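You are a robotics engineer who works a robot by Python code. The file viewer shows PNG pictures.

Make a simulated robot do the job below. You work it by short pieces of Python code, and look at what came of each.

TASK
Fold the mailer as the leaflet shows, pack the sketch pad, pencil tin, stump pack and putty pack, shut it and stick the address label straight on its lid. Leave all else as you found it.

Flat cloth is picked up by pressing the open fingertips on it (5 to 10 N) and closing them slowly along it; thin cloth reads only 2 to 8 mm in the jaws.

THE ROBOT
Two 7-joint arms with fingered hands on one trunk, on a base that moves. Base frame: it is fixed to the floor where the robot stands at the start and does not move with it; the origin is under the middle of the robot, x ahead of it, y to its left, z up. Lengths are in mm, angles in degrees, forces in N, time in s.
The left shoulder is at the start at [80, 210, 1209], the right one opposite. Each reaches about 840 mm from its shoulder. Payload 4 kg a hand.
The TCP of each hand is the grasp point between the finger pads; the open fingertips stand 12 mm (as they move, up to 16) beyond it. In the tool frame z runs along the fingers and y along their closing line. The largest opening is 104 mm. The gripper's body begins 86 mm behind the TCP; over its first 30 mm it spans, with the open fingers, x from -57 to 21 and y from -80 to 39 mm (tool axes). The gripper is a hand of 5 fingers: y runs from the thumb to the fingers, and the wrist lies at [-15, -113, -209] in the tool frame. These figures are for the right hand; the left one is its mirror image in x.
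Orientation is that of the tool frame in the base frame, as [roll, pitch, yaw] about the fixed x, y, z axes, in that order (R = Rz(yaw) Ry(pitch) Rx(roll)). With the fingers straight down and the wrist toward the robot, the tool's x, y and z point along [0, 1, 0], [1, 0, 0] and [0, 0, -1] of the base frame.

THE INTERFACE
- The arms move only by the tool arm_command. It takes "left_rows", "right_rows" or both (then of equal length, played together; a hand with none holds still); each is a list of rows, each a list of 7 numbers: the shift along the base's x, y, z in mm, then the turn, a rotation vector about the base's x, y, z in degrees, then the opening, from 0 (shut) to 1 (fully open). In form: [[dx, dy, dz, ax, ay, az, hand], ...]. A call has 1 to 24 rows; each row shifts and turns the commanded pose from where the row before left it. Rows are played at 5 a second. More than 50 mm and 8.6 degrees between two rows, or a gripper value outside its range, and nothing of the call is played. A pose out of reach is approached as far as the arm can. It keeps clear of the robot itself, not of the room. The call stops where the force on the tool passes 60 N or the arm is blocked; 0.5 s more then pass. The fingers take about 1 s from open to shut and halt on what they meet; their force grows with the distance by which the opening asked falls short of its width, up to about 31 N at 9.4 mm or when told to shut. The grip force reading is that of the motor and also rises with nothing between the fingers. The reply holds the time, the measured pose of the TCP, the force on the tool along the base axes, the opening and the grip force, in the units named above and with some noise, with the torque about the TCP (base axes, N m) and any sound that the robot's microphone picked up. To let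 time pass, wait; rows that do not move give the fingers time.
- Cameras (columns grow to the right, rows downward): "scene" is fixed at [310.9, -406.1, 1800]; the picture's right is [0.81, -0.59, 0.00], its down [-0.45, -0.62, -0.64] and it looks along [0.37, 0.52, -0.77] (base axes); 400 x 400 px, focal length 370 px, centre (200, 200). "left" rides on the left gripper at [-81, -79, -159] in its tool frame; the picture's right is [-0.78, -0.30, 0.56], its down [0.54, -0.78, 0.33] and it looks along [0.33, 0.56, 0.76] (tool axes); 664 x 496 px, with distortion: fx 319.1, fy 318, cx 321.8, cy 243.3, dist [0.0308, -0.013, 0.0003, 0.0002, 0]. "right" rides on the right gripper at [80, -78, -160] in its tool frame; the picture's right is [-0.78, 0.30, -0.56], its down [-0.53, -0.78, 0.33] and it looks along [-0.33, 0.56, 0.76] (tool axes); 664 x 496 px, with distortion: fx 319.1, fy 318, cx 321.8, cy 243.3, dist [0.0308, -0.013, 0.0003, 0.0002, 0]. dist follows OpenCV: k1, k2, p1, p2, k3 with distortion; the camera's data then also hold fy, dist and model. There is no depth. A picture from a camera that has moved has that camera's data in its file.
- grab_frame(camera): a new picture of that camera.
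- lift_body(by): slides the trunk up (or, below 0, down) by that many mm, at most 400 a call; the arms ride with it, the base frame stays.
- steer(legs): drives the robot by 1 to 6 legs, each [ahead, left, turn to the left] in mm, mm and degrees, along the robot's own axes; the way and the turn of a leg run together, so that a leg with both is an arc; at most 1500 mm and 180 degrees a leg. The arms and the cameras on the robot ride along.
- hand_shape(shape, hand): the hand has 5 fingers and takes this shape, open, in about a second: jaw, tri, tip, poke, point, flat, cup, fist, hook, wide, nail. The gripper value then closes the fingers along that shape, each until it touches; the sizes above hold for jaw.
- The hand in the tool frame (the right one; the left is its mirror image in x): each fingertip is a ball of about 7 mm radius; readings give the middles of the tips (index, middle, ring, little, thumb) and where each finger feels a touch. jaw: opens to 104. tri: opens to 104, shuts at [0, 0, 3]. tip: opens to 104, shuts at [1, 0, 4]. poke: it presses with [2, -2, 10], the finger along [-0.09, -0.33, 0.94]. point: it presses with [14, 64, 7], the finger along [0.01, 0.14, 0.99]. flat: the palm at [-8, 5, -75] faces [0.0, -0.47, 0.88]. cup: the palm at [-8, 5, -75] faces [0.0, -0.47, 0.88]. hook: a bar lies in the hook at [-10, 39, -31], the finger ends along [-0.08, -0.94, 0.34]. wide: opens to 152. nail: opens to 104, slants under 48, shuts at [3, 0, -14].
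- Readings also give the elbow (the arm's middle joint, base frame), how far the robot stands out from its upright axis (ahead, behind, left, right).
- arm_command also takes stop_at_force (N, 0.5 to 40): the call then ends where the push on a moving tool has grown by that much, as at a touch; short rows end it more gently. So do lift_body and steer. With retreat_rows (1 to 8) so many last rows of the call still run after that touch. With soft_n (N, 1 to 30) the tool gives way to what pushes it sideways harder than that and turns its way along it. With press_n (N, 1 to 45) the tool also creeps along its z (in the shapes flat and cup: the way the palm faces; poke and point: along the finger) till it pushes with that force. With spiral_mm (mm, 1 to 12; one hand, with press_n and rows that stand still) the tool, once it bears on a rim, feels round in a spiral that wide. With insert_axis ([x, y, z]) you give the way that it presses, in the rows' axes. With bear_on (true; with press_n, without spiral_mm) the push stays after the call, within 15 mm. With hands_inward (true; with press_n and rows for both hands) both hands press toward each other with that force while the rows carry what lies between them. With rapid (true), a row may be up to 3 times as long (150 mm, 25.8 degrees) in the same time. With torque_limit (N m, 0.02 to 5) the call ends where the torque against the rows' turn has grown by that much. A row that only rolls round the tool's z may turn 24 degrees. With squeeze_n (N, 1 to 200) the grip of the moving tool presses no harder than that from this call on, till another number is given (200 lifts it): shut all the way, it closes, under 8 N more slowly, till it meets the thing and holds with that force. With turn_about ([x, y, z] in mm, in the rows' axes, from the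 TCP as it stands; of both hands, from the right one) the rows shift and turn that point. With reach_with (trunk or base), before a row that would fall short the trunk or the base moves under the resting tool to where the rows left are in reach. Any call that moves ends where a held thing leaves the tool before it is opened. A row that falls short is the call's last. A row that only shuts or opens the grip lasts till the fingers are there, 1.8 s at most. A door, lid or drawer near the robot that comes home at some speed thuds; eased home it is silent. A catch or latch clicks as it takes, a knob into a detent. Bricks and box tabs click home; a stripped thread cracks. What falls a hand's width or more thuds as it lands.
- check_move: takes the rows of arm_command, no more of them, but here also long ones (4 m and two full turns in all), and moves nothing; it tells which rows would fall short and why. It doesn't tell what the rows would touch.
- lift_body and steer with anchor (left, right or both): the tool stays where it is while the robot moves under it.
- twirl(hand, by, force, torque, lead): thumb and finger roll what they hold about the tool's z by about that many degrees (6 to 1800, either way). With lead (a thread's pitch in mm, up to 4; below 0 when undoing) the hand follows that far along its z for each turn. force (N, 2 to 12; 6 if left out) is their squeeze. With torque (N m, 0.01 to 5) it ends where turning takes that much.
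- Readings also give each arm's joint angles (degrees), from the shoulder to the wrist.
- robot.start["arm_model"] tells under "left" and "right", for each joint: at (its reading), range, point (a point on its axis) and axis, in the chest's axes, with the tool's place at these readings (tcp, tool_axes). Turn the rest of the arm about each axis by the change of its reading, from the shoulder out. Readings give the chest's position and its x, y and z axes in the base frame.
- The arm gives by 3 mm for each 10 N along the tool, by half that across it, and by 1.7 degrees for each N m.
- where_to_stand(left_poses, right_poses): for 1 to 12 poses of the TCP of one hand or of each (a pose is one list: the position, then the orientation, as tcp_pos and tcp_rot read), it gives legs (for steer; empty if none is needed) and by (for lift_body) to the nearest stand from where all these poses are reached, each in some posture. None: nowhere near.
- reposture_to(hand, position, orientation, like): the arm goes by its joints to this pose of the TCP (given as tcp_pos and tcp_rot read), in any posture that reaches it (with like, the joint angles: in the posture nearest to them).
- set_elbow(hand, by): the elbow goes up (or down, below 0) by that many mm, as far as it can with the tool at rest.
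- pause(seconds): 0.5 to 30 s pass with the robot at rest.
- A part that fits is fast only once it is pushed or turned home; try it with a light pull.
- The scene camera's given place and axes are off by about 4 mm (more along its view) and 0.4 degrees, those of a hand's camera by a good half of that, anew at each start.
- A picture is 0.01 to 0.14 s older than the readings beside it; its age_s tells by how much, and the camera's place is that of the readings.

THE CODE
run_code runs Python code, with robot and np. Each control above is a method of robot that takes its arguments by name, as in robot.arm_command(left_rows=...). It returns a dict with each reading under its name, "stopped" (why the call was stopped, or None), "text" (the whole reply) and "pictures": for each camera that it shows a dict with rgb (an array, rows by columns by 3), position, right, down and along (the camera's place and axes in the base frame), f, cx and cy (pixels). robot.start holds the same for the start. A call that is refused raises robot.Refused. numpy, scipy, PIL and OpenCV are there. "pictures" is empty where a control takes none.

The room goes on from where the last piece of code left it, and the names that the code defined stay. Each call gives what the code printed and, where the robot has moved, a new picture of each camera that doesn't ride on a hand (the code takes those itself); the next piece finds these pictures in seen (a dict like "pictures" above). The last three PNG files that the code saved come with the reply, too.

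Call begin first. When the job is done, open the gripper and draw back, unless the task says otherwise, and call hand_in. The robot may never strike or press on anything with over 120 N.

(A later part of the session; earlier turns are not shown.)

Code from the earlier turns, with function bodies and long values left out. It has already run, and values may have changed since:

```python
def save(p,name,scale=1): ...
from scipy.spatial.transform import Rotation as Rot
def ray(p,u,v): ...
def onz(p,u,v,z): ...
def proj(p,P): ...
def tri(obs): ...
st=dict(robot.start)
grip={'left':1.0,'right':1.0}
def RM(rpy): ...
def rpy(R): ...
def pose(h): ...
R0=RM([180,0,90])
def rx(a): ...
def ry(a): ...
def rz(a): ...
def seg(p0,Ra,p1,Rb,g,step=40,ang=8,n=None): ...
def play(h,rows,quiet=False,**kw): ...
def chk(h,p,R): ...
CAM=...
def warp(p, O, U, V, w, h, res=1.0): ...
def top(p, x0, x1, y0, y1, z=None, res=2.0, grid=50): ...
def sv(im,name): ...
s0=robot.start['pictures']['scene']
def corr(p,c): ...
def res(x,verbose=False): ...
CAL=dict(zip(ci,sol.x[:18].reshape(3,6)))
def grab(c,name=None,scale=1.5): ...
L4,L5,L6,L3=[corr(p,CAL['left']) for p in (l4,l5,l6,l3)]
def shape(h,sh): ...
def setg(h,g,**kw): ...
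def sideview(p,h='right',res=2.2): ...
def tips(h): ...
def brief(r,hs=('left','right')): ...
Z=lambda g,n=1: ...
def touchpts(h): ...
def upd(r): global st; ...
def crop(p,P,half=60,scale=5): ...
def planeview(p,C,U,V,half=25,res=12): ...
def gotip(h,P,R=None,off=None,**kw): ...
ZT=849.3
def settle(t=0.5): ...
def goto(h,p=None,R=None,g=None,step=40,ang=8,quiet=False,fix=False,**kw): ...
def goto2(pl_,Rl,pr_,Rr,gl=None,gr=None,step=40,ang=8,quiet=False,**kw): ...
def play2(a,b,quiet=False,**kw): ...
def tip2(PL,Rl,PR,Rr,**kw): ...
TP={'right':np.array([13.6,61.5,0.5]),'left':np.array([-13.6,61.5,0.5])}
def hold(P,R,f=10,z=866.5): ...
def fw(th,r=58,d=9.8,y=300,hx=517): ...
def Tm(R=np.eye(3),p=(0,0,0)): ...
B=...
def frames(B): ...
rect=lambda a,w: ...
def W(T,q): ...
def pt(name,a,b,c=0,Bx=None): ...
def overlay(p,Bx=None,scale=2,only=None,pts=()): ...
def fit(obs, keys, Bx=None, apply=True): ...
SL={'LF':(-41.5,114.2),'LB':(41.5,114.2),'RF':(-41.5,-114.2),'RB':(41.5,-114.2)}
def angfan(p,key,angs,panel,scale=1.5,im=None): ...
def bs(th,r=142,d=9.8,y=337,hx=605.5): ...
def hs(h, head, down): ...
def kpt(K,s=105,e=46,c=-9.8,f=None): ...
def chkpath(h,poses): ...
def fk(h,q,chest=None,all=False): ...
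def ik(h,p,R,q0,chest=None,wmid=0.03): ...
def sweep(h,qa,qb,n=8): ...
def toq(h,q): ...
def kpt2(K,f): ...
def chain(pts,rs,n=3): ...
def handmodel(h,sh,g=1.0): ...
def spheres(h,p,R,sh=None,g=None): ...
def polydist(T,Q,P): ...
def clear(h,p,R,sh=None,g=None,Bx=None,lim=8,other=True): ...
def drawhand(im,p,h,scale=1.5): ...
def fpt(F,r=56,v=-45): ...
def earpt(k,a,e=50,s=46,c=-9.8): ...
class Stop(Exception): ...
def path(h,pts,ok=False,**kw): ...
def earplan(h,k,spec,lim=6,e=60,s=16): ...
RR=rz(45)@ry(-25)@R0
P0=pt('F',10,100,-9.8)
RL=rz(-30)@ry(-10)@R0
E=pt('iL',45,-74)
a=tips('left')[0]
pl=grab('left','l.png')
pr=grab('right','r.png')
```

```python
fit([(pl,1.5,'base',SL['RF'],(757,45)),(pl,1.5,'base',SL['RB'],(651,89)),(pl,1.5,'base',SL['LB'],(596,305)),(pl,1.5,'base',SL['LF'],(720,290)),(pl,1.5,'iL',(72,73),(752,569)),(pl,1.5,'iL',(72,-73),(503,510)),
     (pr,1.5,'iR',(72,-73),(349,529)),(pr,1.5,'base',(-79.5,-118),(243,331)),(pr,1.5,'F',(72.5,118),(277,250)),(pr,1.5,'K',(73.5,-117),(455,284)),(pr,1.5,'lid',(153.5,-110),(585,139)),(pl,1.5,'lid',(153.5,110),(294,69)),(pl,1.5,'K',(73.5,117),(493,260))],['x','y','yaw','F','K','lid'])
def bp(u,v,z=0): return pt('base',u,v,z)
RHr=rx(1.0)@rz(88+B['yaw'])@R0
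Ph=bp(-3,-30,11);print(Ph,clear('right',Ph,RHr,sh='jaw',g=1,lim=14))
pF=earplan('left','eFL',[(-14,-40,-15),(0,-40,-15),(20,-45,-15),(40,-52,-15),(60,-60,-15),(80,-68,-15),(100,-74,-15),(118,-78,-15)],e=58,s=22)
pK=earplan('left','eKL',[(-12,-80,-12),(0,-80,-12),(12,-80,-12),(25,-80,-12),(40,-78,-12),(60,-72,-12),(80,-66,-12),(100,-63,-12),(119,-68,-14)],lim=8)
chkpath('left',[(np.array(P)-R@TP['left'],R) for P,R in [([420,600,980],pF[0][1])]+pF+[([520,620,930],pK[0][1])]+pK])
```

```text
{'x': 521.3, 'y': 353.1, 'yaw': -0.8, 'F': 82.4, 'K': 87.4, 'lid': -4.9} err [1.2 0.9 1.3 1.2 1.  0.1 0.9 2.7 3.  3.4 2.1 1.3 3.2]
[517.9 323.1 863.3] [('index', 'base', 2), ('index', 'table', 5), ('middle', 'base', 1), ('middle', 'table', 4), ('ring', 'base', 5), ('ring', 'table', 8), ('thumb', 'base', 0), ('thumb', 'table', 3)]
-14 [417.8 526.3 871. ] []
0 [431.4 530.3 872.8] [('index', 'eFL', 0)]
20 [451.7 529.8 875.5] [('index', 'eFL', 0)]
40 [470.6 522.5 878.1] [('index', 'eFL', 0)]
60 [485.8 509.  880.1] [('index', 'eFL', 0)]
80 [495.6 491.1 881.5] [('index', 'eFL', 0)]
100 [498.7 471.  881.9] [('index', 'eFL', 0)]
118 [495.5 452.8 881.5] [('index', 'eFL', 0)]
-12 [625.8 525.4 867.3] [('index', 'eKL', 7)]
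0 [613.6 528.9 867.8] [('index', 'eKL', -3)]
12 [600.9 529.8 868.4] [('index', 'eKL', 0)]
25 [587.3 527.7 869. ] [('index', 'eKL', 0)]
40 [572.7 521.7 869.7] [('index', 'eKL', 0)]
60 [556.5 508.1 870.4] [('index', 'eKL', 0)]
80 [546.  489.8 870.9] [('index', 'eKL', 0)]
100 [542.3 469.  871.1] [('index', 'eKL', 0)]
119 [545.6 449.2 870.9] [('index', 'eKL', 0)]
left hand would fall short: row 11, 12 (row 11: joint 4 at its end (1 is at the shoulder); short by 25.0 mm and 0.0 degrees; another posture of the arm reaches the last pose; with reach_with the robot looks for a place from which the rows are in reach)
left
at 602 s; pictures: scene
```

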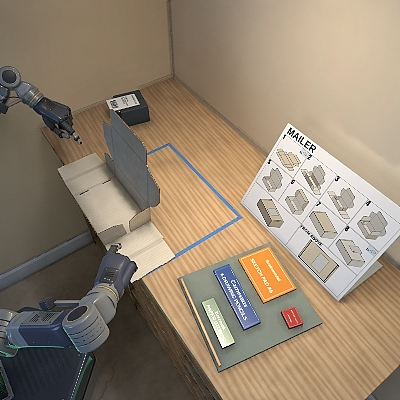

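```python
B.update(K=89,lid=-7.5)
goto2([440,640,1000],rz(-45)@ry(-10)@R0,[440,150,1040],rz(70)@R0,quiet=True)
shape('right','jaw')
r_=upd(robot.steer(legs=[[40,8,0]]));print(st['robot x, y, heading'])
def hold(h,P,R,f=24,z=866.5,hi=1010):
    goto(h,[P[0],P[1],hi],R,quiet=True)
    r=goto(h,[P[0],P[1],z+15],R,quiet=True,step=25,stop_at_force=4)
    if r['stopped']: raise Stop('hold descent')
    goto(h,[P[0],P[1],z],R,quiet=True,step=8)
    play(h,Z(grip[h],8),press_n=f,bear_on=True)
hold('right',Ph,RHr)
pl=grab('left');pr=grab('right');sv(overlay(pl,scale=1.5),'b.png');sv(overlay(pr,scale=1.5),'c.png')
```

```text
[35.3, 340.8, -0.5]
R p [518.1 323.2 862.4] rot [177.7   0.4 177. ] F [-3.2 -4.  24.6] w 96.7 gf 0.0
    left_mean force: [0.06, 0.02, 0.03] / right_mean force: [-1.99, -2.11, 18.64] / right_still pressing with: 24 / right_touch: [-, [-8.6, 60.3, 11.9], -, -, [1.1, -63.3, 6.5]]
at 619 s; pictures: scene, b.png, c.png
```

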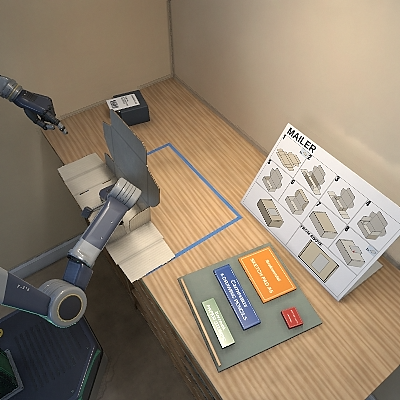

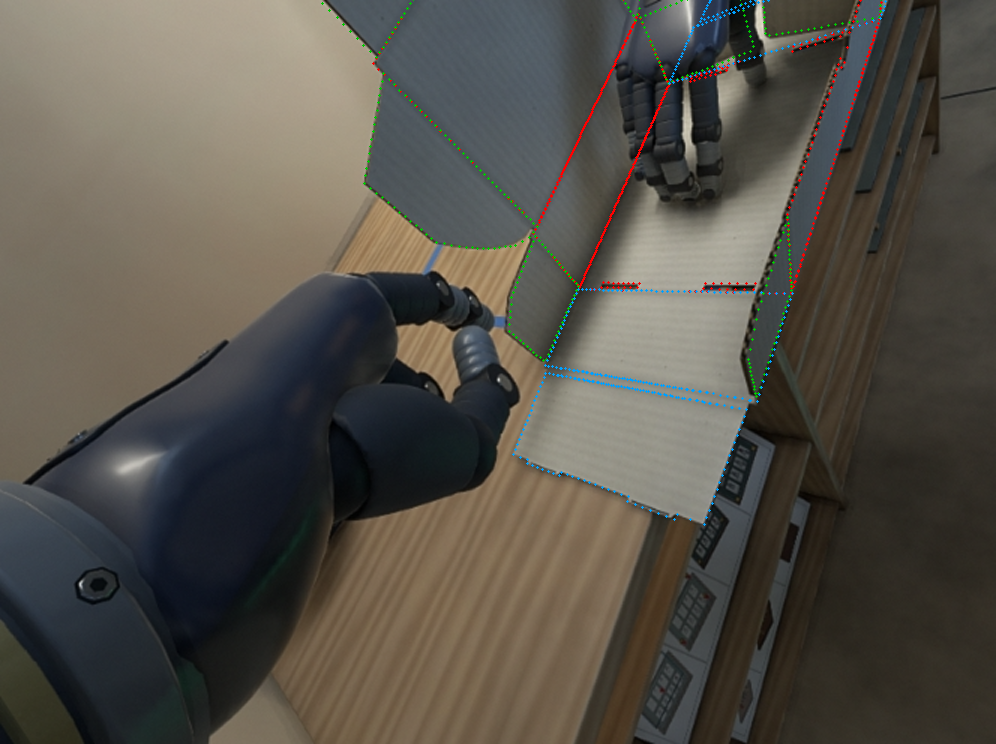

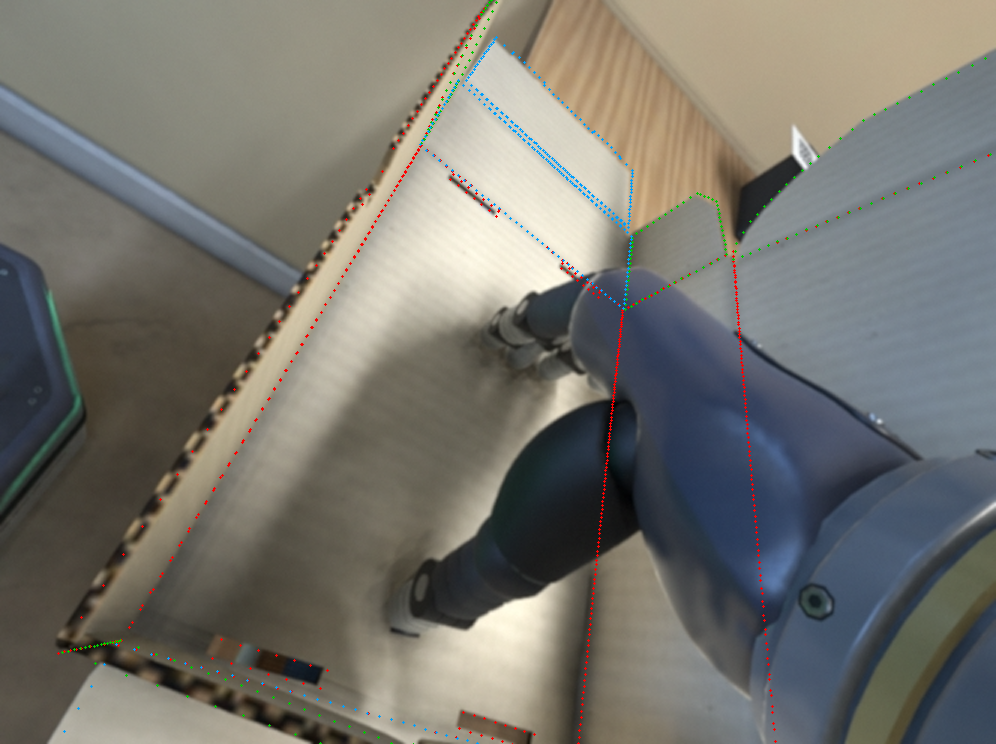

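```python
pF=earplan('left','eFL',[(-14,-55,-15),(0,-55,-15),(20,-57,-15),(40,-60,-15),(60,-64,-15),(80,-70,-15),(100,-74,-15),(118,-78,-15)],e=58,s=24)
path('left',[[420,600,960],pF[0][0]+[-3,15,25],pF[0][0]],R=pF[0][1],step=22,quiet=True);settle();print(st['left_joint angles'])
path('left',[p for p,R in pF[1:]],R=[R for p,R in pF[1:]],step=7,stop_at_force=4);settle(0.7)
path('left',[earpt('eFL',a,58,24) for a in (100,85,70)]+[[510,590,890]],step=12,quiet=True);B['eFL']=86
pK=earplan('left','eKL',[(-12,-80,-12),(0,-80,-12),(12,-80,-12),(25,-80,-12),(40,-78,-12),(60,-72,-12),(80,-66,-12),(100,-63,-12),(119,-68,-14)],lim=8)
pre=[(np.array([580,595,885]),pK[0][1]),(pK[0][0]+[0,48,3],pK[0][1])]
chkpath('left',[(np.array(P)-R@TP['left'],R) for P,R in pre+pK]);print(st['left_joint angles'])
pr=grab('right');sv(overlay(pr,scale=1.5),'c.png')
```

```text
-14 [417.5 526.3 873. ] []
0 [431.2 530.3 874.8] [('index', 'eFL', 0)]
20 [451.4 529.9 877.5] [('index', 'eFL', 0)]
40 [470.3 522.5 880. ] [('index', 'eFL', 0)]
60 [485.5 509.  882.1] [('index', 'eFL', 0)]
80 [495.3 491.1 883.5] [('index', 'eFL', 0)]
100 [498.4 471.  883.9] [('index', 'eFL', 0)]
118 [495.2 452.8 883.5] [('index', 'eFL', 0)]
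[63.4, 0.2, -22.6, 103.3, 53.6, -103.2, -83.4]
L p [497.4 516.3 868. ] rot [165.1   0.4  11.4] F [ 0.9  0.7 -0.2] w 95.9 gf 0.1
    left_touch: [[-18.8, 67.4, 5.1], -, -, -, -] / right_still pressing with: 24 / right_touch: [-, [-9.2, 62.5, 11.5], -, -, [2.6, -65.7, 6.4]]
-12 [625.4 525.4 867.9] []
0 [613.2 528.9 868.1] [('index', 'eKL', -3)]
12 [600.5 529.8 868.3] [('index', 'eKL', 0)]
25 [586.9 527.7 868.6] [('index', 'eKL', 0)]
40 [572.2 521.7 868.8] [('index', 'eKL', 0)]
60 [556.  508.1 869.1] [('index', 'eKL', 0)]
80 [545.5 489.8 869.3] [('index', 'eKL', 0)]
100 [541.8 469.  869.4] [('index', 'eKL', 0)]
119 [545.1 449.2 869.3] [('index', 'eKL', 0), ('thumb', 'eFL', 7)]
every row is in reach
left 
[50.3, 40.2, -30.3, 59.9, 71.2, -103.7, -92.9]
at 638 s; pictures: scene, c.png
```

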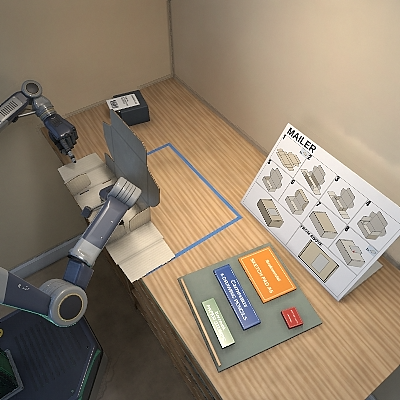

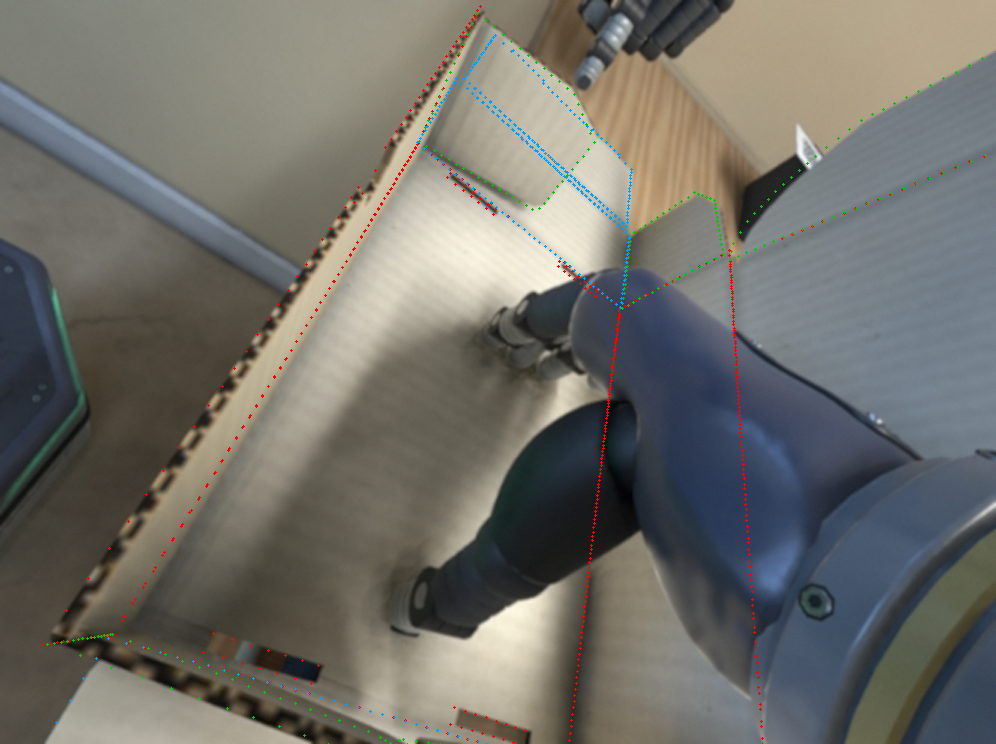

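```python
path('left',[p for p,R in pre],R=[R for p,R in pre],step=20,quiet=True)
path('left',[p for p,R in pK],R=[R for p,R in pK],step=7,stop_at_force=4);settle(0.7)
path('left',[earpt('eKL',a,60,18) for a in (100,85,72)]+[[545,550,890],[530,610,960]],step=12,quiet=True);settle(0.7)
pl=grab('left');pr=grab('right');B['eKL']=86;sv(overlay(pl,scale=1.5),'b.png');sv(overlay(pr,scale=1.5),'c.png')
```

```text
L p [535.2 511.  855.8] rot [166.    0.1  21. ] F [ 0.3  1.  -0.4] w 96.0 gf 0.0
    left_touch: [[-10.4, 67.8, 6.0], -, -, -, -] / right_still pressing with: 24 / right_touch: [-, [-9.0, 62.6, 11.0], -, -, [3.1, -66.3, 7.9]]
at 659 s; pictures: scene, b.png, c.png
```

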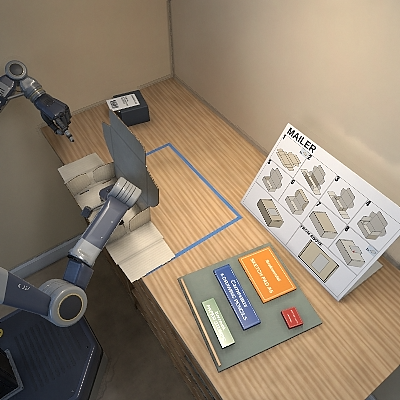

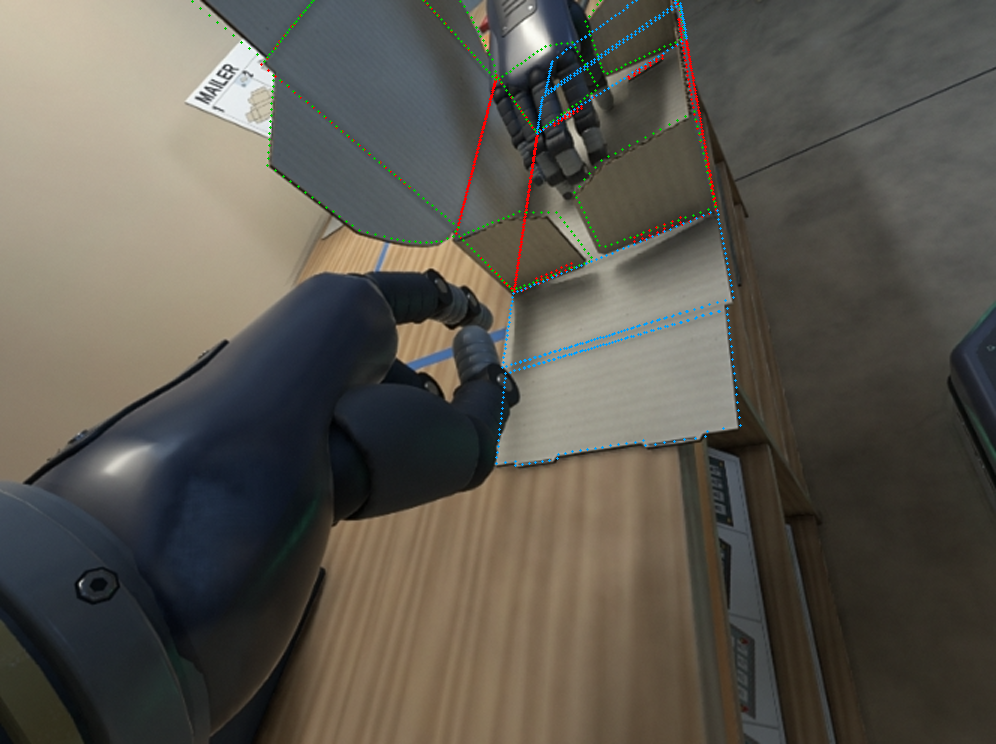

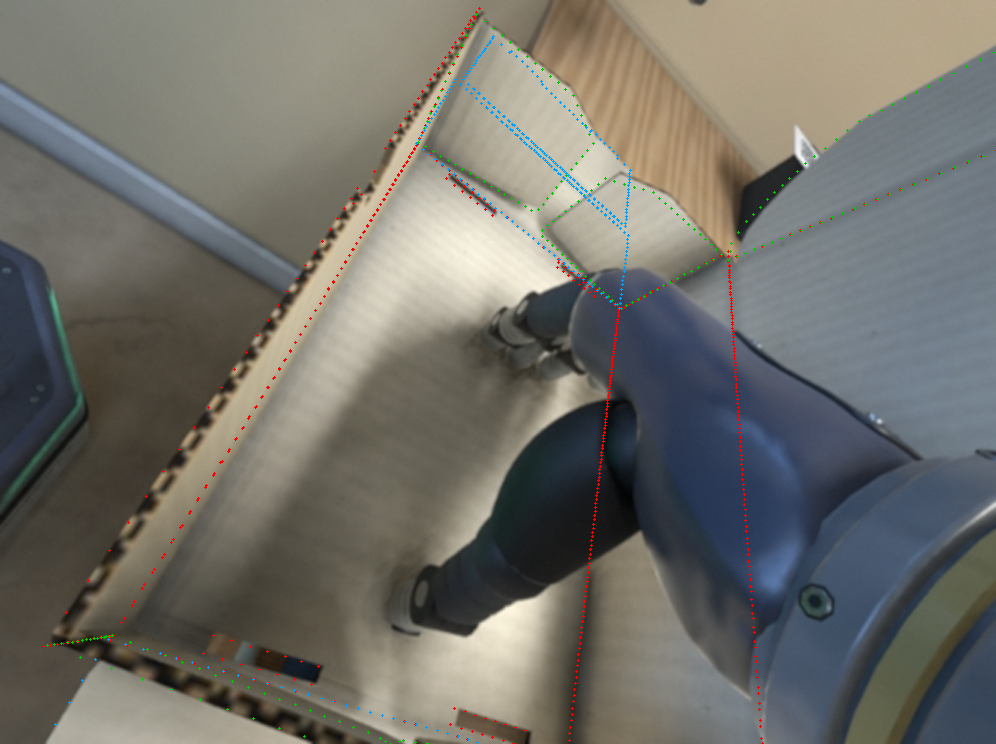

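```python
B.update(K=87,lid=-5.5)
def spt(sd,a,r=60,u=-66,c=-9.8,Bx=None):
    b=dict(Bx or B);b['s'+sd]=a;sg=-1 if sd=='L' else 1
    return pt('s'+sd,r,sg*u,c,b)
RL=rz(-40)@ry(-52)@R0
pS=[(spt('L',0,c=-22)+[-40,25,0],RL),(spt('L',0,c=-22),RL)]+[(spt('L',a,u=u),rz(hd)@ry(pi)@R0) for a,u,hd,pi in ((0,-66,-40,-52),(12,-66,-40,-52),(25,-63,-42,-52),(40,-55,-50,-48),(55,-45,-58,-42),(70,-35,-65,-36),(82,-30,-70,-32),(90,-30,-70,-30))]
for (P,R),a in zip(pS,(0,0,0,12,25,40,55,70,82,90)):
    b=dict(B);b['sL']=a;print(a,P,clear('left',P-R@TP['left'],R,Bx=b))
pre=[(np.array([420,640,950]),rz(-50)@ry(-35)@R0),(np.array([405,590,860]),RL)]
chkpath('left',[(np.array(P)-R@TP['left'],R) for P,R in pre+pS])
q=np.array(st['left_joint angles'])
for P,R in pre+pS[:3]:
    q,e=ik('left',np.array(P)-R@TP['left'],R,q);print(q,round(e,1))
```

```text
0 [417.6 557.9 830.3] []
0 [457.6 532.9 830.3] [('index', 'sL', 6), ('index', 'rL', 7)]
0 [457.6 532.9 842.5] [('index', 'sL', -5), ('index', 'rL', -1), ('index', 'iL', 2), ('ring', 'iL', 7), ('little', 'iL', 6)]
12 [457.6 533.6 855.2] [('index', 'sL', -2), ('index', 'rL', 0), ('index', 'iL', 2)]
25 [460.6 531.4 868.8] [('index', 'sL', 0), ('index', 'rL', 1), ('index', 'iL', 3)]
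40 [468.5 525.  883.4] [('index', 'sL', 0), ('index', 'rL', 4), ('index', 'iL', 5)]
55 [478.4 515.1 895.8] [('index', 'sL', 0), ('index', 'rL', 6)]
70 [488.2 502.2 905.3] [('index', 'sL', 0), ('index', 'rL', 8)]
82 [493.1 490.5 910.4] [('index', 'eFL', 5), ('index', 'sL', 0)]
90 [493.  482.2 912.3] [('index', 'eFL', -3), ('index', 'sL', 0)]
every row is in reach
left 
[  77.2   15.2  -18.7   86.4   79.4 -110.4  -84.8] 0.0
[  40.4   -2.4   24.4   71.    84.4 -103.4 -112. ] 0.0
[  -1.5   -7.7   51.    66.8   94.6  -91.5 -117.9] 0.0
[ -16.4   -7.3   54.6   66.2  100.   -81.4 -117.9] 0.0
[ -19.4   -9.6   54.8   69.5  102.6  -79.2 -115.9] 0.0
at 661 s; pictures: scene
```

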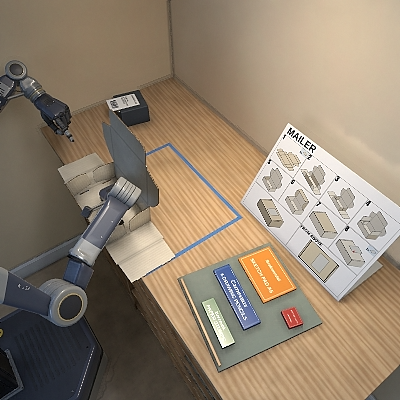

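```python
def unhold(h,up=140):
    g=grip[h];play(h,[[0,0,5,0,0,0,g]]*2+[[0,0,(up-10)/6,0,0,0,g]]*6,quiet=True)
unhold('right')
r_=upd(robot.steer(legs=[[-55,0,0]]));print(st['robot x, y, heading'])
hold('right',Ph,RHr)
path('left',[p for p,R in pre],R=[R for p,R in pre],step=25,quiet=True);settle();print(st['left_joint angles'])
path('left',[pS[0][0]],R=RL,step=15,quiet=True)
path('left',[pS[1][0]],R=RL,step=6,quiet=True,stop_at_force=3);settle();print(st['left_joint angles'])
path('left',[p for p,R in pS[2:7]],R=[R for p,R in pS[2:7]],step=6,stop_at_force=7);settle(0.6);print(tips('left')[0],touchpts('left'),st['left_mean force'],st['left_joint angles'])
B['sL']=55
pl=grab('left');pr=grab('right');sv(overlay(pl,scale=1.5),'b.png');sv(overlay(pr,scale=1.5),'c.png')
```

```text
[-20.8, 341.5, 0.2]
R p [517.7 324.3 862. ] rot [177.9   0.4 176.9] F [-4.  -3.3 23.8] w 96.3 gf 0.1
    left_mean force: [0.18, -0.03, -0.14] / right_mean force: [-2.4, -2.24, 18.55] / right_still pressing with: 24 / right_touch: [-, [-7.7, 61.0, 11.5], -, -, [0.9, -61.6, 6.4]]
[66.4, 2.6, -10.0, 66.6, 87.4, -95.6, -111.2]
[56.3, 3.0, -17.0, 60.3, 95.0, -80.2, -116.8]
L p [465.2 563.  854.2] rot [138.3   0.4  31.6] F [-0.2  1.6 -2. ] w 0.0 gf 0.0
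    left_touch: [[-19.2, 68.2, -0.7], -, -, -, -] / right_still pressing with: 24 / right_touch: [-, [-8.1, 61.8, 11.9], -, -, [-0.4, -63.8, 4.7]]
[478.3 515.2 895.2] [(0, [477.4, 508.7, 899.2])] [-1.14, 1.61, -1.39] [53.0, 17.4, -25.6, 68.0, 86.4, -86.3, -95.3]
at 692 s; pictures: scene, b.png, c.png
```

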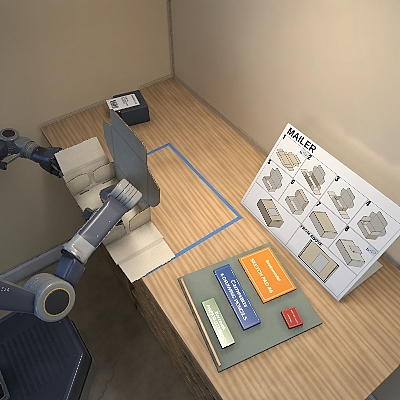

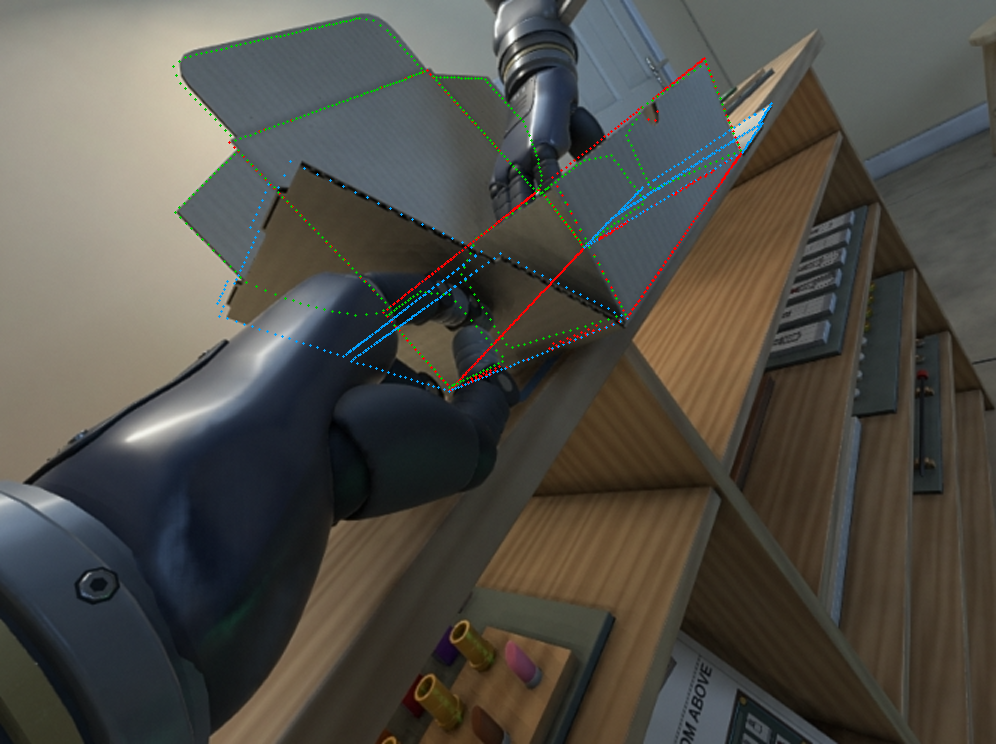

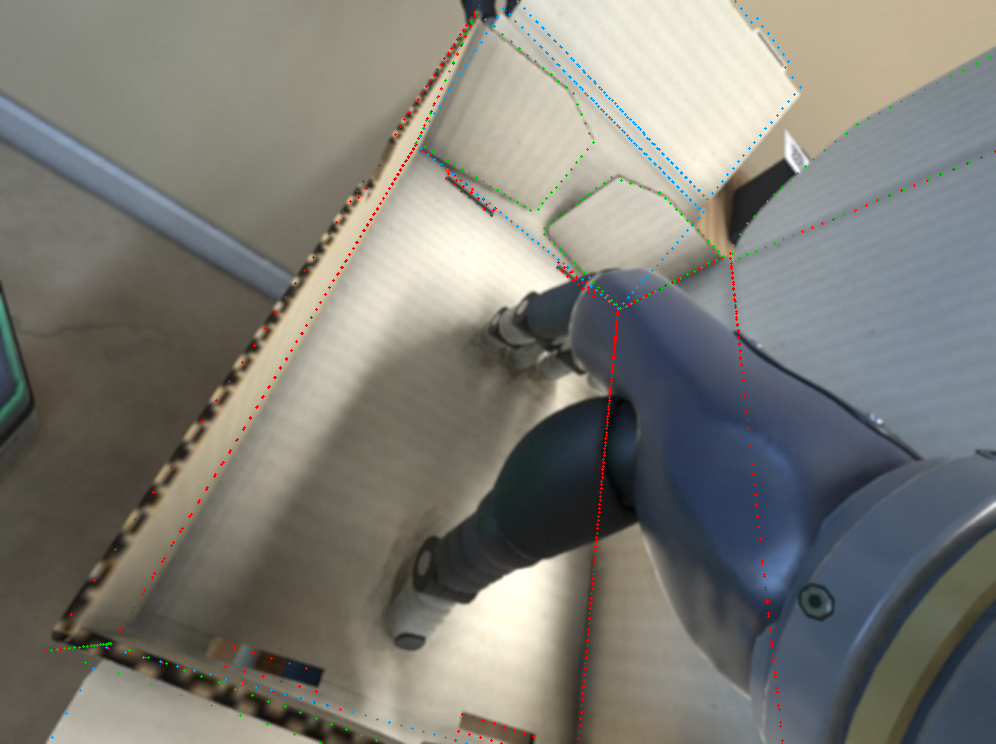

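```python
Rq=rz(-72)@ry(-32)@R0
for a in (70,82,88,92):
    r_=path('left',[spt('L',a,u=-25)],R=Rq,step=5,stop_at_force=5,ok=True,quiet=True);settle(0.6);print(a,tips('left')[0],touchpts('left'),st['left_mean force'])
    if r_['stopped']:break
B.update(sL=a,eFL=90,eKL=90)
pl=grab('left');pr=grab('right');sv(overlay(pl,scale=1.5),'b.png');sv(overlay(pr,scale=1.5),'c.png')
```

```text
70 [495.4 499.8 906.6] [(0, [492.6, 493.0, 906.1])] [-0.44, 1.8, -0.84]
82 [497.6 491.1 912.5] [(0, [496.1, 482.1, 911.2])] [-0.47, 1.47, -0.42]
88 [498.7 484.6 913.2] [(0, [496.0, 476.9, 911.5])] [-0.87, 2.92, 0.58]
92 [499.4 483.8 913.9] [(0, [497.3, 475.5, 910.9])] [-0.6, 7.81, 1.61]
at 702 s; pictures: scene, b.png, c.png
```

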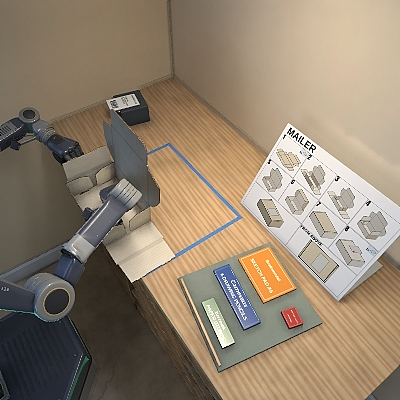

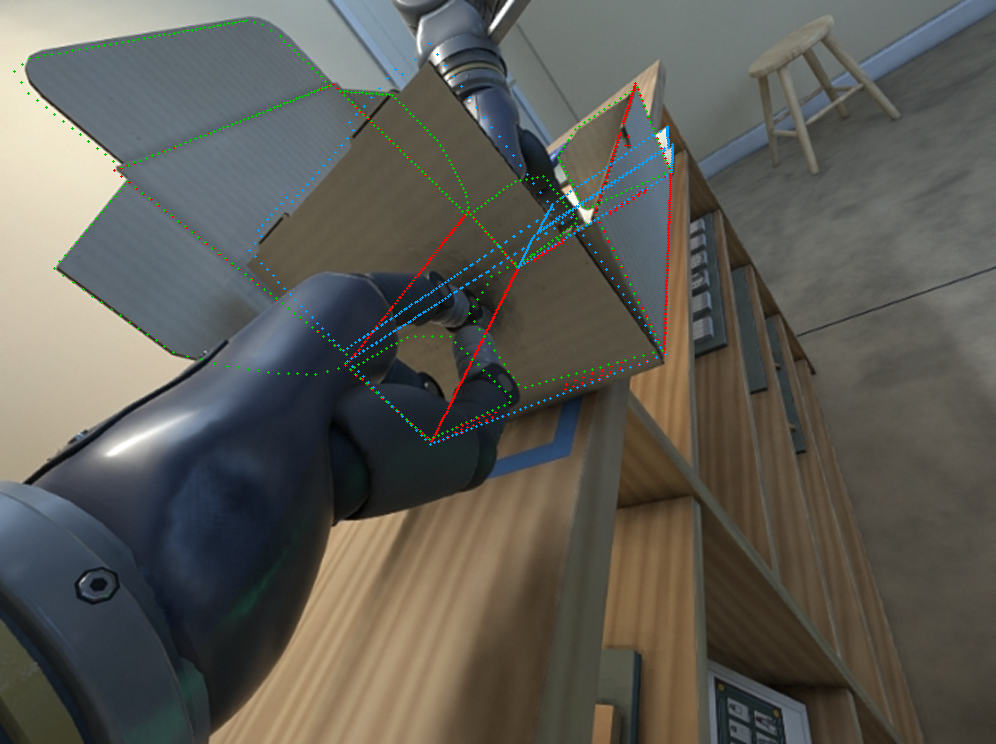

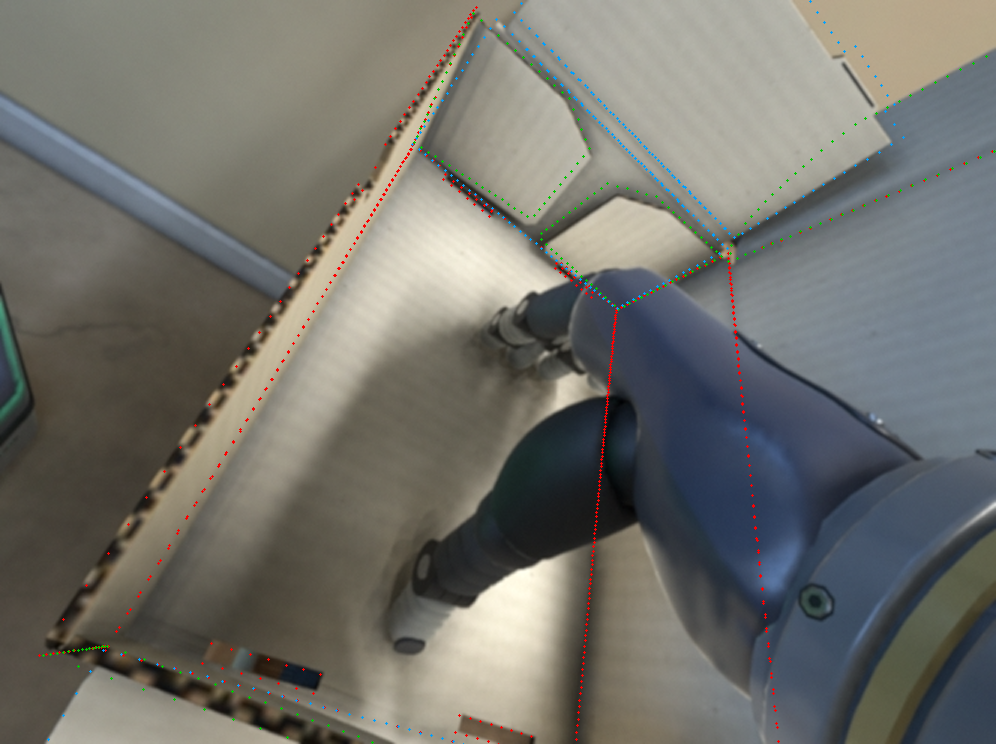

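```python
path('left',[spt('L',a,u=-25) for a in (82,70,58,50)]+[[495,590,900],[470,640,1000]],step=12,quiet=True);settle(0.6)
B.update(sL=67,eFL=86,eKL=86)
pl=grab('left');pr=grab('right');sv(overlay(pl,scale=1.5),'b.png');sv(overlay(pr,scale=1.5),'c.png')
RHl=rx(-1.0)@rz(-88+B['yaw'])@R0
for v in (30,20,10):print(v,clear('left',bp(-3,v,11),RHl,sh='jaw',g=1,lim=25,other=False))
```

```text
L p [467.6 665.4 946.2] rot [148.5   0.6  16.4] F [ 0.5 -0.5  0.9] w 95.9 gf 0.1
    right_still pressing with: 24 / right_touch: [-, [-7.8, 62.8, 11.1], -, -, [-0.1, -64.9, 4.1]] / the left wrist leant on something, up to 62 N / hardest press of base, trunk or arm so far: 57 N / stops so far: 1 / stopped in row 23 (left hand): the arm was blocked (hand on something outside); the commanded pose is now the measured one
Traceback (most recent call last):
  File "code83", line 2, in <module>
    path('left',[spt('L',a,u=-25) for a in (82,70,58,50)]+[[495,590,900],[470,640,1000]],step=12,quiet=True);settle(0.6)
    ~~~~^^^^^^^^^^^^^^^^^^^^^^^^^^^^^^^^^^^^^^^^^^^^^^^^^^^^^^^^^^^^^^^^^^^^^^^^^^^^^^^^^^^^^^^^^^^^^^^^^^^^
  File "code70", line 6, in path
    if r['stopped'] and not ok: raise Stop(r['stopped'][:90])
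                                ^^^^^^^^^^^^^^^^^^^^^^^^^^^^^
Stop: stopped in row 23 (left hand): the arm was blocked (hand on something outside); the comman
at 708 s; hardest press of base, trunk or arm so far: 57 N; pictures: scene
```

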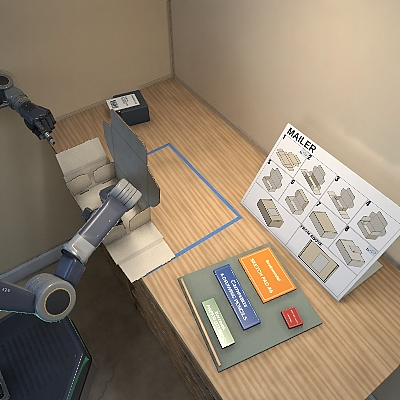

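```python
settle();print(st['left_joint angles'],st['left_elbow'],st['stands out']);print(np.array(fk('left',st['left_joint angles'],all=True)[2]))
play('left',[[0,-6,6,0,0,0,1]]*6,stop_at_force=5)
S0=corr(s0,CAL['scene'])
print('table left end',onz(S0,122/3,388/3,ZT),onz(S0,516/3,234/3,ZT),'back',onz(S0,1150/3,768/3,ZT))
print(onz(L4,413/1.5,590/1.5,ZT),onz(L4,440/1.5,740/1.5,ZT),onz(L3,400/2,980/2,ZT))
```

```text
[53.1, 44.5, -25.8, 54.8, 87.4, -107.2, -89.2] [170.1, 715.4, 1013.0] [602.0, 270.0, 579.0, 336.0]
[[  56.1  552.8 1309. ]
 [  56.4  552.8 1239. ]
 [  94.5  603.1 1175. ]
 [ 168.9  715.5 1012.8]
 [ 251.3  759.9 1042. ]
 [ 423.3  867.5 1063.7]
 [ 441.2  804.8 1038.5]]
L p [467.1 630.1 981.5] rot [148.4   0.8  16.2] F [ 0.1 -1.1 -0.8] w 95.9 gf 0.1
    right_still pressing with: 24 / right_touch: [-, [-8.0, 61.1, 11.2], -, -, [-0.5, -65.2, 3.9]] / the left wrist leant on something, up to 8 N / hardest press of base, trunk or arm so far: 57 N / stops so far: 1
table left end [483.6 873.2 849.3] [1100.1  869.7  849.3] back [1089.2 -279.4  849.3]
[659.  882.1 849.3] [505.5 888.2 849.3] [576.3 876.2 849.3]
at 711 s; hardest press of base, trunk or arm so far: 57 N; pictures: scene
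```

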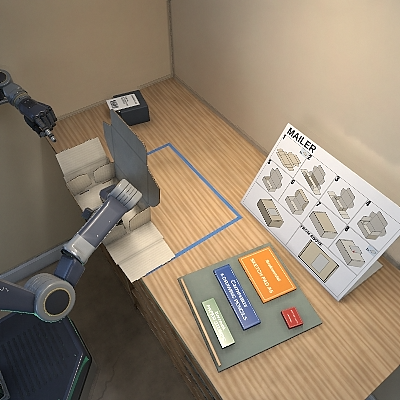

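```python
def guard(h,rows):
    p,R=pose(h);w0=None
    for r in rows:
        p=p+np.array(r[:3]);R=Rot.from_rotvec(r[3:6],degrees=True).as_matrix()@R
        w=p+R@np.array([15 if h=='left' else -15,-113,-209.]);c=p+R@CAM[h][0]
        if w0 is None:w0=w
        if (w[1]>785 and w[1]>w0[1]+1) or c[1]>860 or p[1]>800: raise Stop(f'guard: near left wall {w}')
        if w[0]>400 and w[2]<ZT+70: raise Stop(f'guard: wrist low over table {w}')
def play(h,rows,quiet=False,**kw):
    guard(h,rows);r=None
    for i in range(0,len(rows),24):
        r=upd(robot.arm_command(**{h+'_rows':rows[i:i+24]},**kw))
        if r['stopped'] or 'leant' in r['text']: break
    grip[h]=rows[-1][6]
    if not quiet or r['stopped'] or 'leant' in r['text'] or 'out of reach' in r['text']: brief(r,[h])
    if st['stands out'][2]+st['robot x, y, heading'][1]>890: print('WARNING near left wall',st['stands out'])
    return r
_play2=play2
def play2(a,b,quiet=False,**kw):
    guard('left',a);guard('right',b);return _play2(a,b,quiet,**kw)
def brief(r,hs=('left','right')):
    for h in hs:
        print(h[0].upper(),'p',np.array(r[h+'_tcp_pos']),'rot',np.array(r[h+'_tcp_rot']),'F',np.array(r[h+'_force']),'w',r[h+'_gripper_width'],'gf',r[h+'_gripper_force'])
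    skip=('tcp_pos','tcp_rot','force','torque','gripper_width','gripper_force','shape','fingertips','joint angles','elbow')
    ex=[ln for ln in r['text'].split('\n') if not ln.startswith(tuple(a+k+':' for a in('left_','right_') for k in skip)+('clock','trunk travel','robot x','stands out','chest','hardest press','stops so far')) and 'joints allow' not in ln]
    if ex: print('   ',' / '.join(e[:170] for e in ex))
goto('left',[440,600,1050],rz(-55)@ry(-10)@R0,quiet=True);settle();print(st['stands out'],st['left_joint angles'])
B.update(sL=67,eFL=86,eKL=86)
pl=grab('left');pr=grab('right');sv(overlay(pl,scale=1.5),'b.png');sv(overlay(pr,scale=1.5),'c.png')
RHl=rx(-1.0)@rz(-88+B['yaw'])@R0
for v in (30,20,10):print(v,clear('left',bp(-3,v,11),RHl,sh='jaw',g=1,lim=25,other=False))
```

```text
[602.0, 270.0, 444.0, 336.0] [54.2, 44.2, -32.3, 100.1, 72.8, -103.3, -39.4]
30 [('index', 'base', 2), ('index', 'table', 5), ('middle', 'base', 1), ('middle', 'table', 4), ('ring', 'base', 5), ('ring', 'table', 8), ('little', 'base', 22), ('thumb', 'base', 0), ('thumb', 'sL', 24), ('thumb', 'table', 3)]
20 [('index', 'base', 2), ('index', 'table', 5), ('middle', 'base', 1), ('middle', 'table', 4), ('ring', 'base', 5), ('ring', 'table', 8), ('little', 'base', 22), ('thumb', 'base', 0), ('thumb', 'table', 3)]
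10 [('index', 'base', 2), ('index', 'table', 5), ('middle', 'base', 1), ('middle', 'table', 4), ('ring', 'base', 5), ('ring', 'table', 8), ('little', 'base', 22), ('thumb', 'base', 0), ('thumb', 'table', 3)]
at 713 s; hardest press of base, trunk or arm so far: 57 N; pictures: scene, b.png, c.png
```

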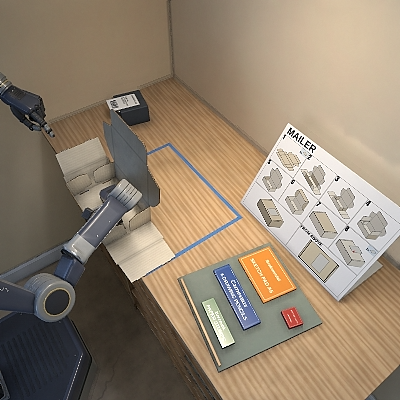

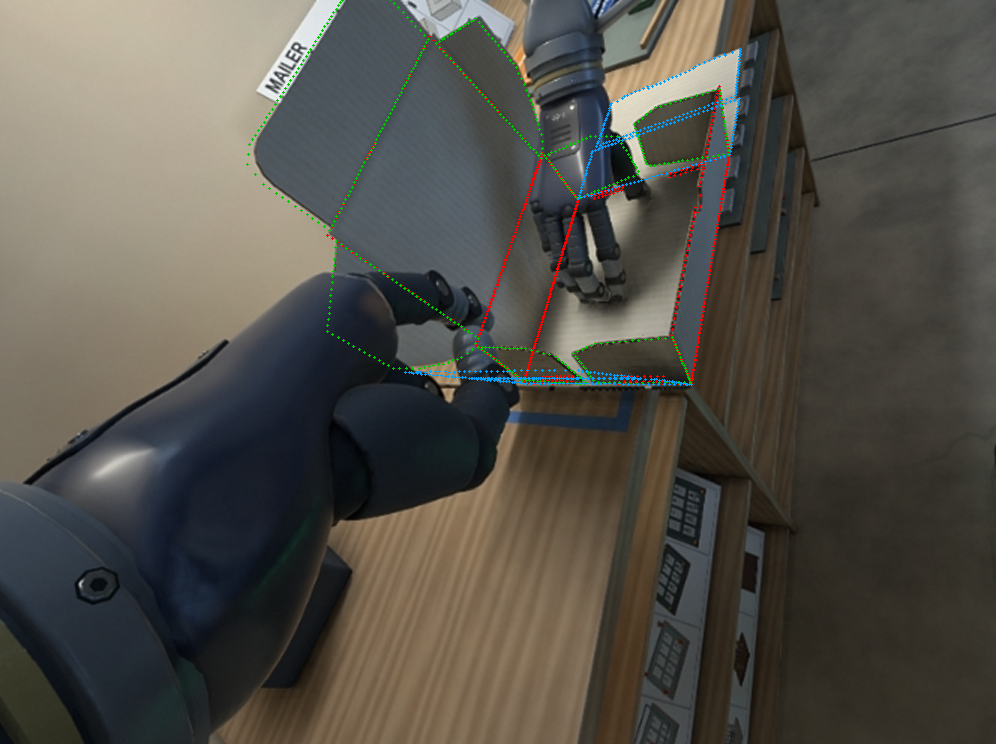

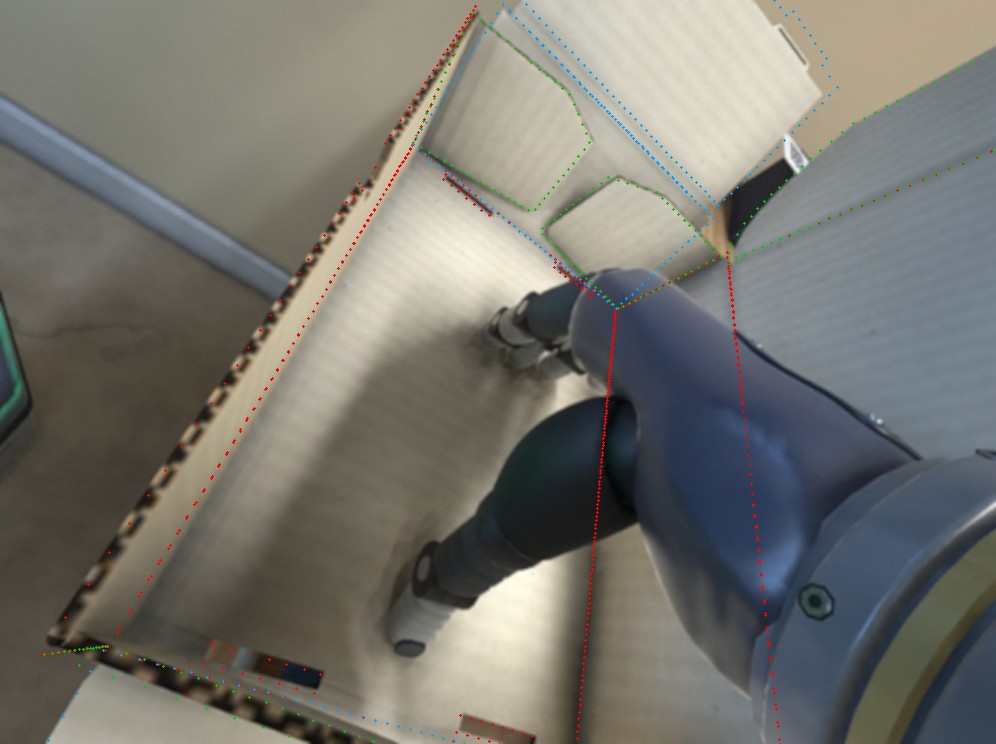

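```python
B.update(sL=66,iL=-2)
unhold('right',170)
goto('right',[440,100,1040],rz(50)@ry(-15)@R0,quiet=True)
shape('right','point');shape('left','jaw')
Phl=bp(-5,48,11);print(clear('left',Phl,RHl,sh='jaw',g=.75,lim=20,other=False))
goto('left',[470,480,1060],rz(-75)@R0,g=0.75,quiet=True)
hold('left',Phl,RHl,z=867.5,hi=1040)
RR=rz(40)@ry(-52)@R0
pS=[(spt('R',0,c=-22,u=-70)+[-40,-25,0],RR),(spt('R',0,c=-22,u=-68),RR)]+[(spt('R',a,u=u),rz(hd)@ry(pi)@R0) for a,u,hd,pi in ((0,-67,40,-52),(12,-66,40,-52),(25,-63,42,-52),(40,-55,50,-48),(55,-45,58,-42),(70,-30,68,-35),(82,-25,72,-32),(87,-25,72,-32))]
for (P,R),a in zip(pS,(0,0,0,12,25,40,55,70,82,87)):
    b=dict(B);b['sR']=a;print(a,P,clear('right',P-R@TP['right'],R,Bx=b,lim=4))
pre=[(np.array([410,90,950]),rz(45)@ry(-35)@R0),(np.array([400,120,860]),RR)]
chkpath('right',[(np.array(P)-R@TP['right'],R) for P,R in pre+pS])
pl=grab('left');pr=grab('right');sv(overlay(pl,scale=1.5),'b.png');sv(overlay(pr,scale=1.5),'c.png')
```

```text
[('index', 'base', 2), ('index', 'table', 5), ('middle', 'base', 1), ('middle', 'table', 4), ('ring', 'base', 5), ('ring', 'table', 8), ('thumb', 'base', 0), ('thumb', 'sL', 19), ('thumb', 'table', 3)]
L p [516.7 400.2 865.6] rot [179.1  -0.5   1.4] F [-1.9  1.4 24.2] w 76.5 gf 0.2
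    left_mean force: [-1.22, -0.09, 18.93] / left_still pressing with: 24 / left_touch: [-, [7.8, 47.0, 12.8], -, -, [-3.8, -53.8, 9.8]] / right_mean force: [0.07, 0.24, -0.07]
0 [408.9 150.  830.3] []
0 [450.9 175.  830.3] []
0 [451.9 175.  842.5] [('index', 'sR', -4), ('index', 'rR', -1), ('index', 'iR', 2)]
12 [452.9 174.2 855.2] [('index', 'sR', -2), ('index', 'rR', 0), ('index', 'iR', 2)]
25 [455.9 176.4 868.8] [('index', 'sR', 0), ('index', 'rR', 1), ('index', 'iR', 3)]
40 [464.  182.5 883.4] [('index', 'sR', 0)]
55 [474.2 192.2 895.8] [('index', 'sR', 0)]
70 [489.3 204.7 905.3] [('index', 'sR', 0)]
82 [494.5 216.4 910.4] [('index', 'sR', 0)]
87 [494.5 221.5 911.7] [('index', 'eFR', 0), ('index', 'sR', 0)]
every row is in reach
right
at 735 s; hardest press of base, trunk or arm so far: 57 N; pictures: scene, b.png, c.png
```

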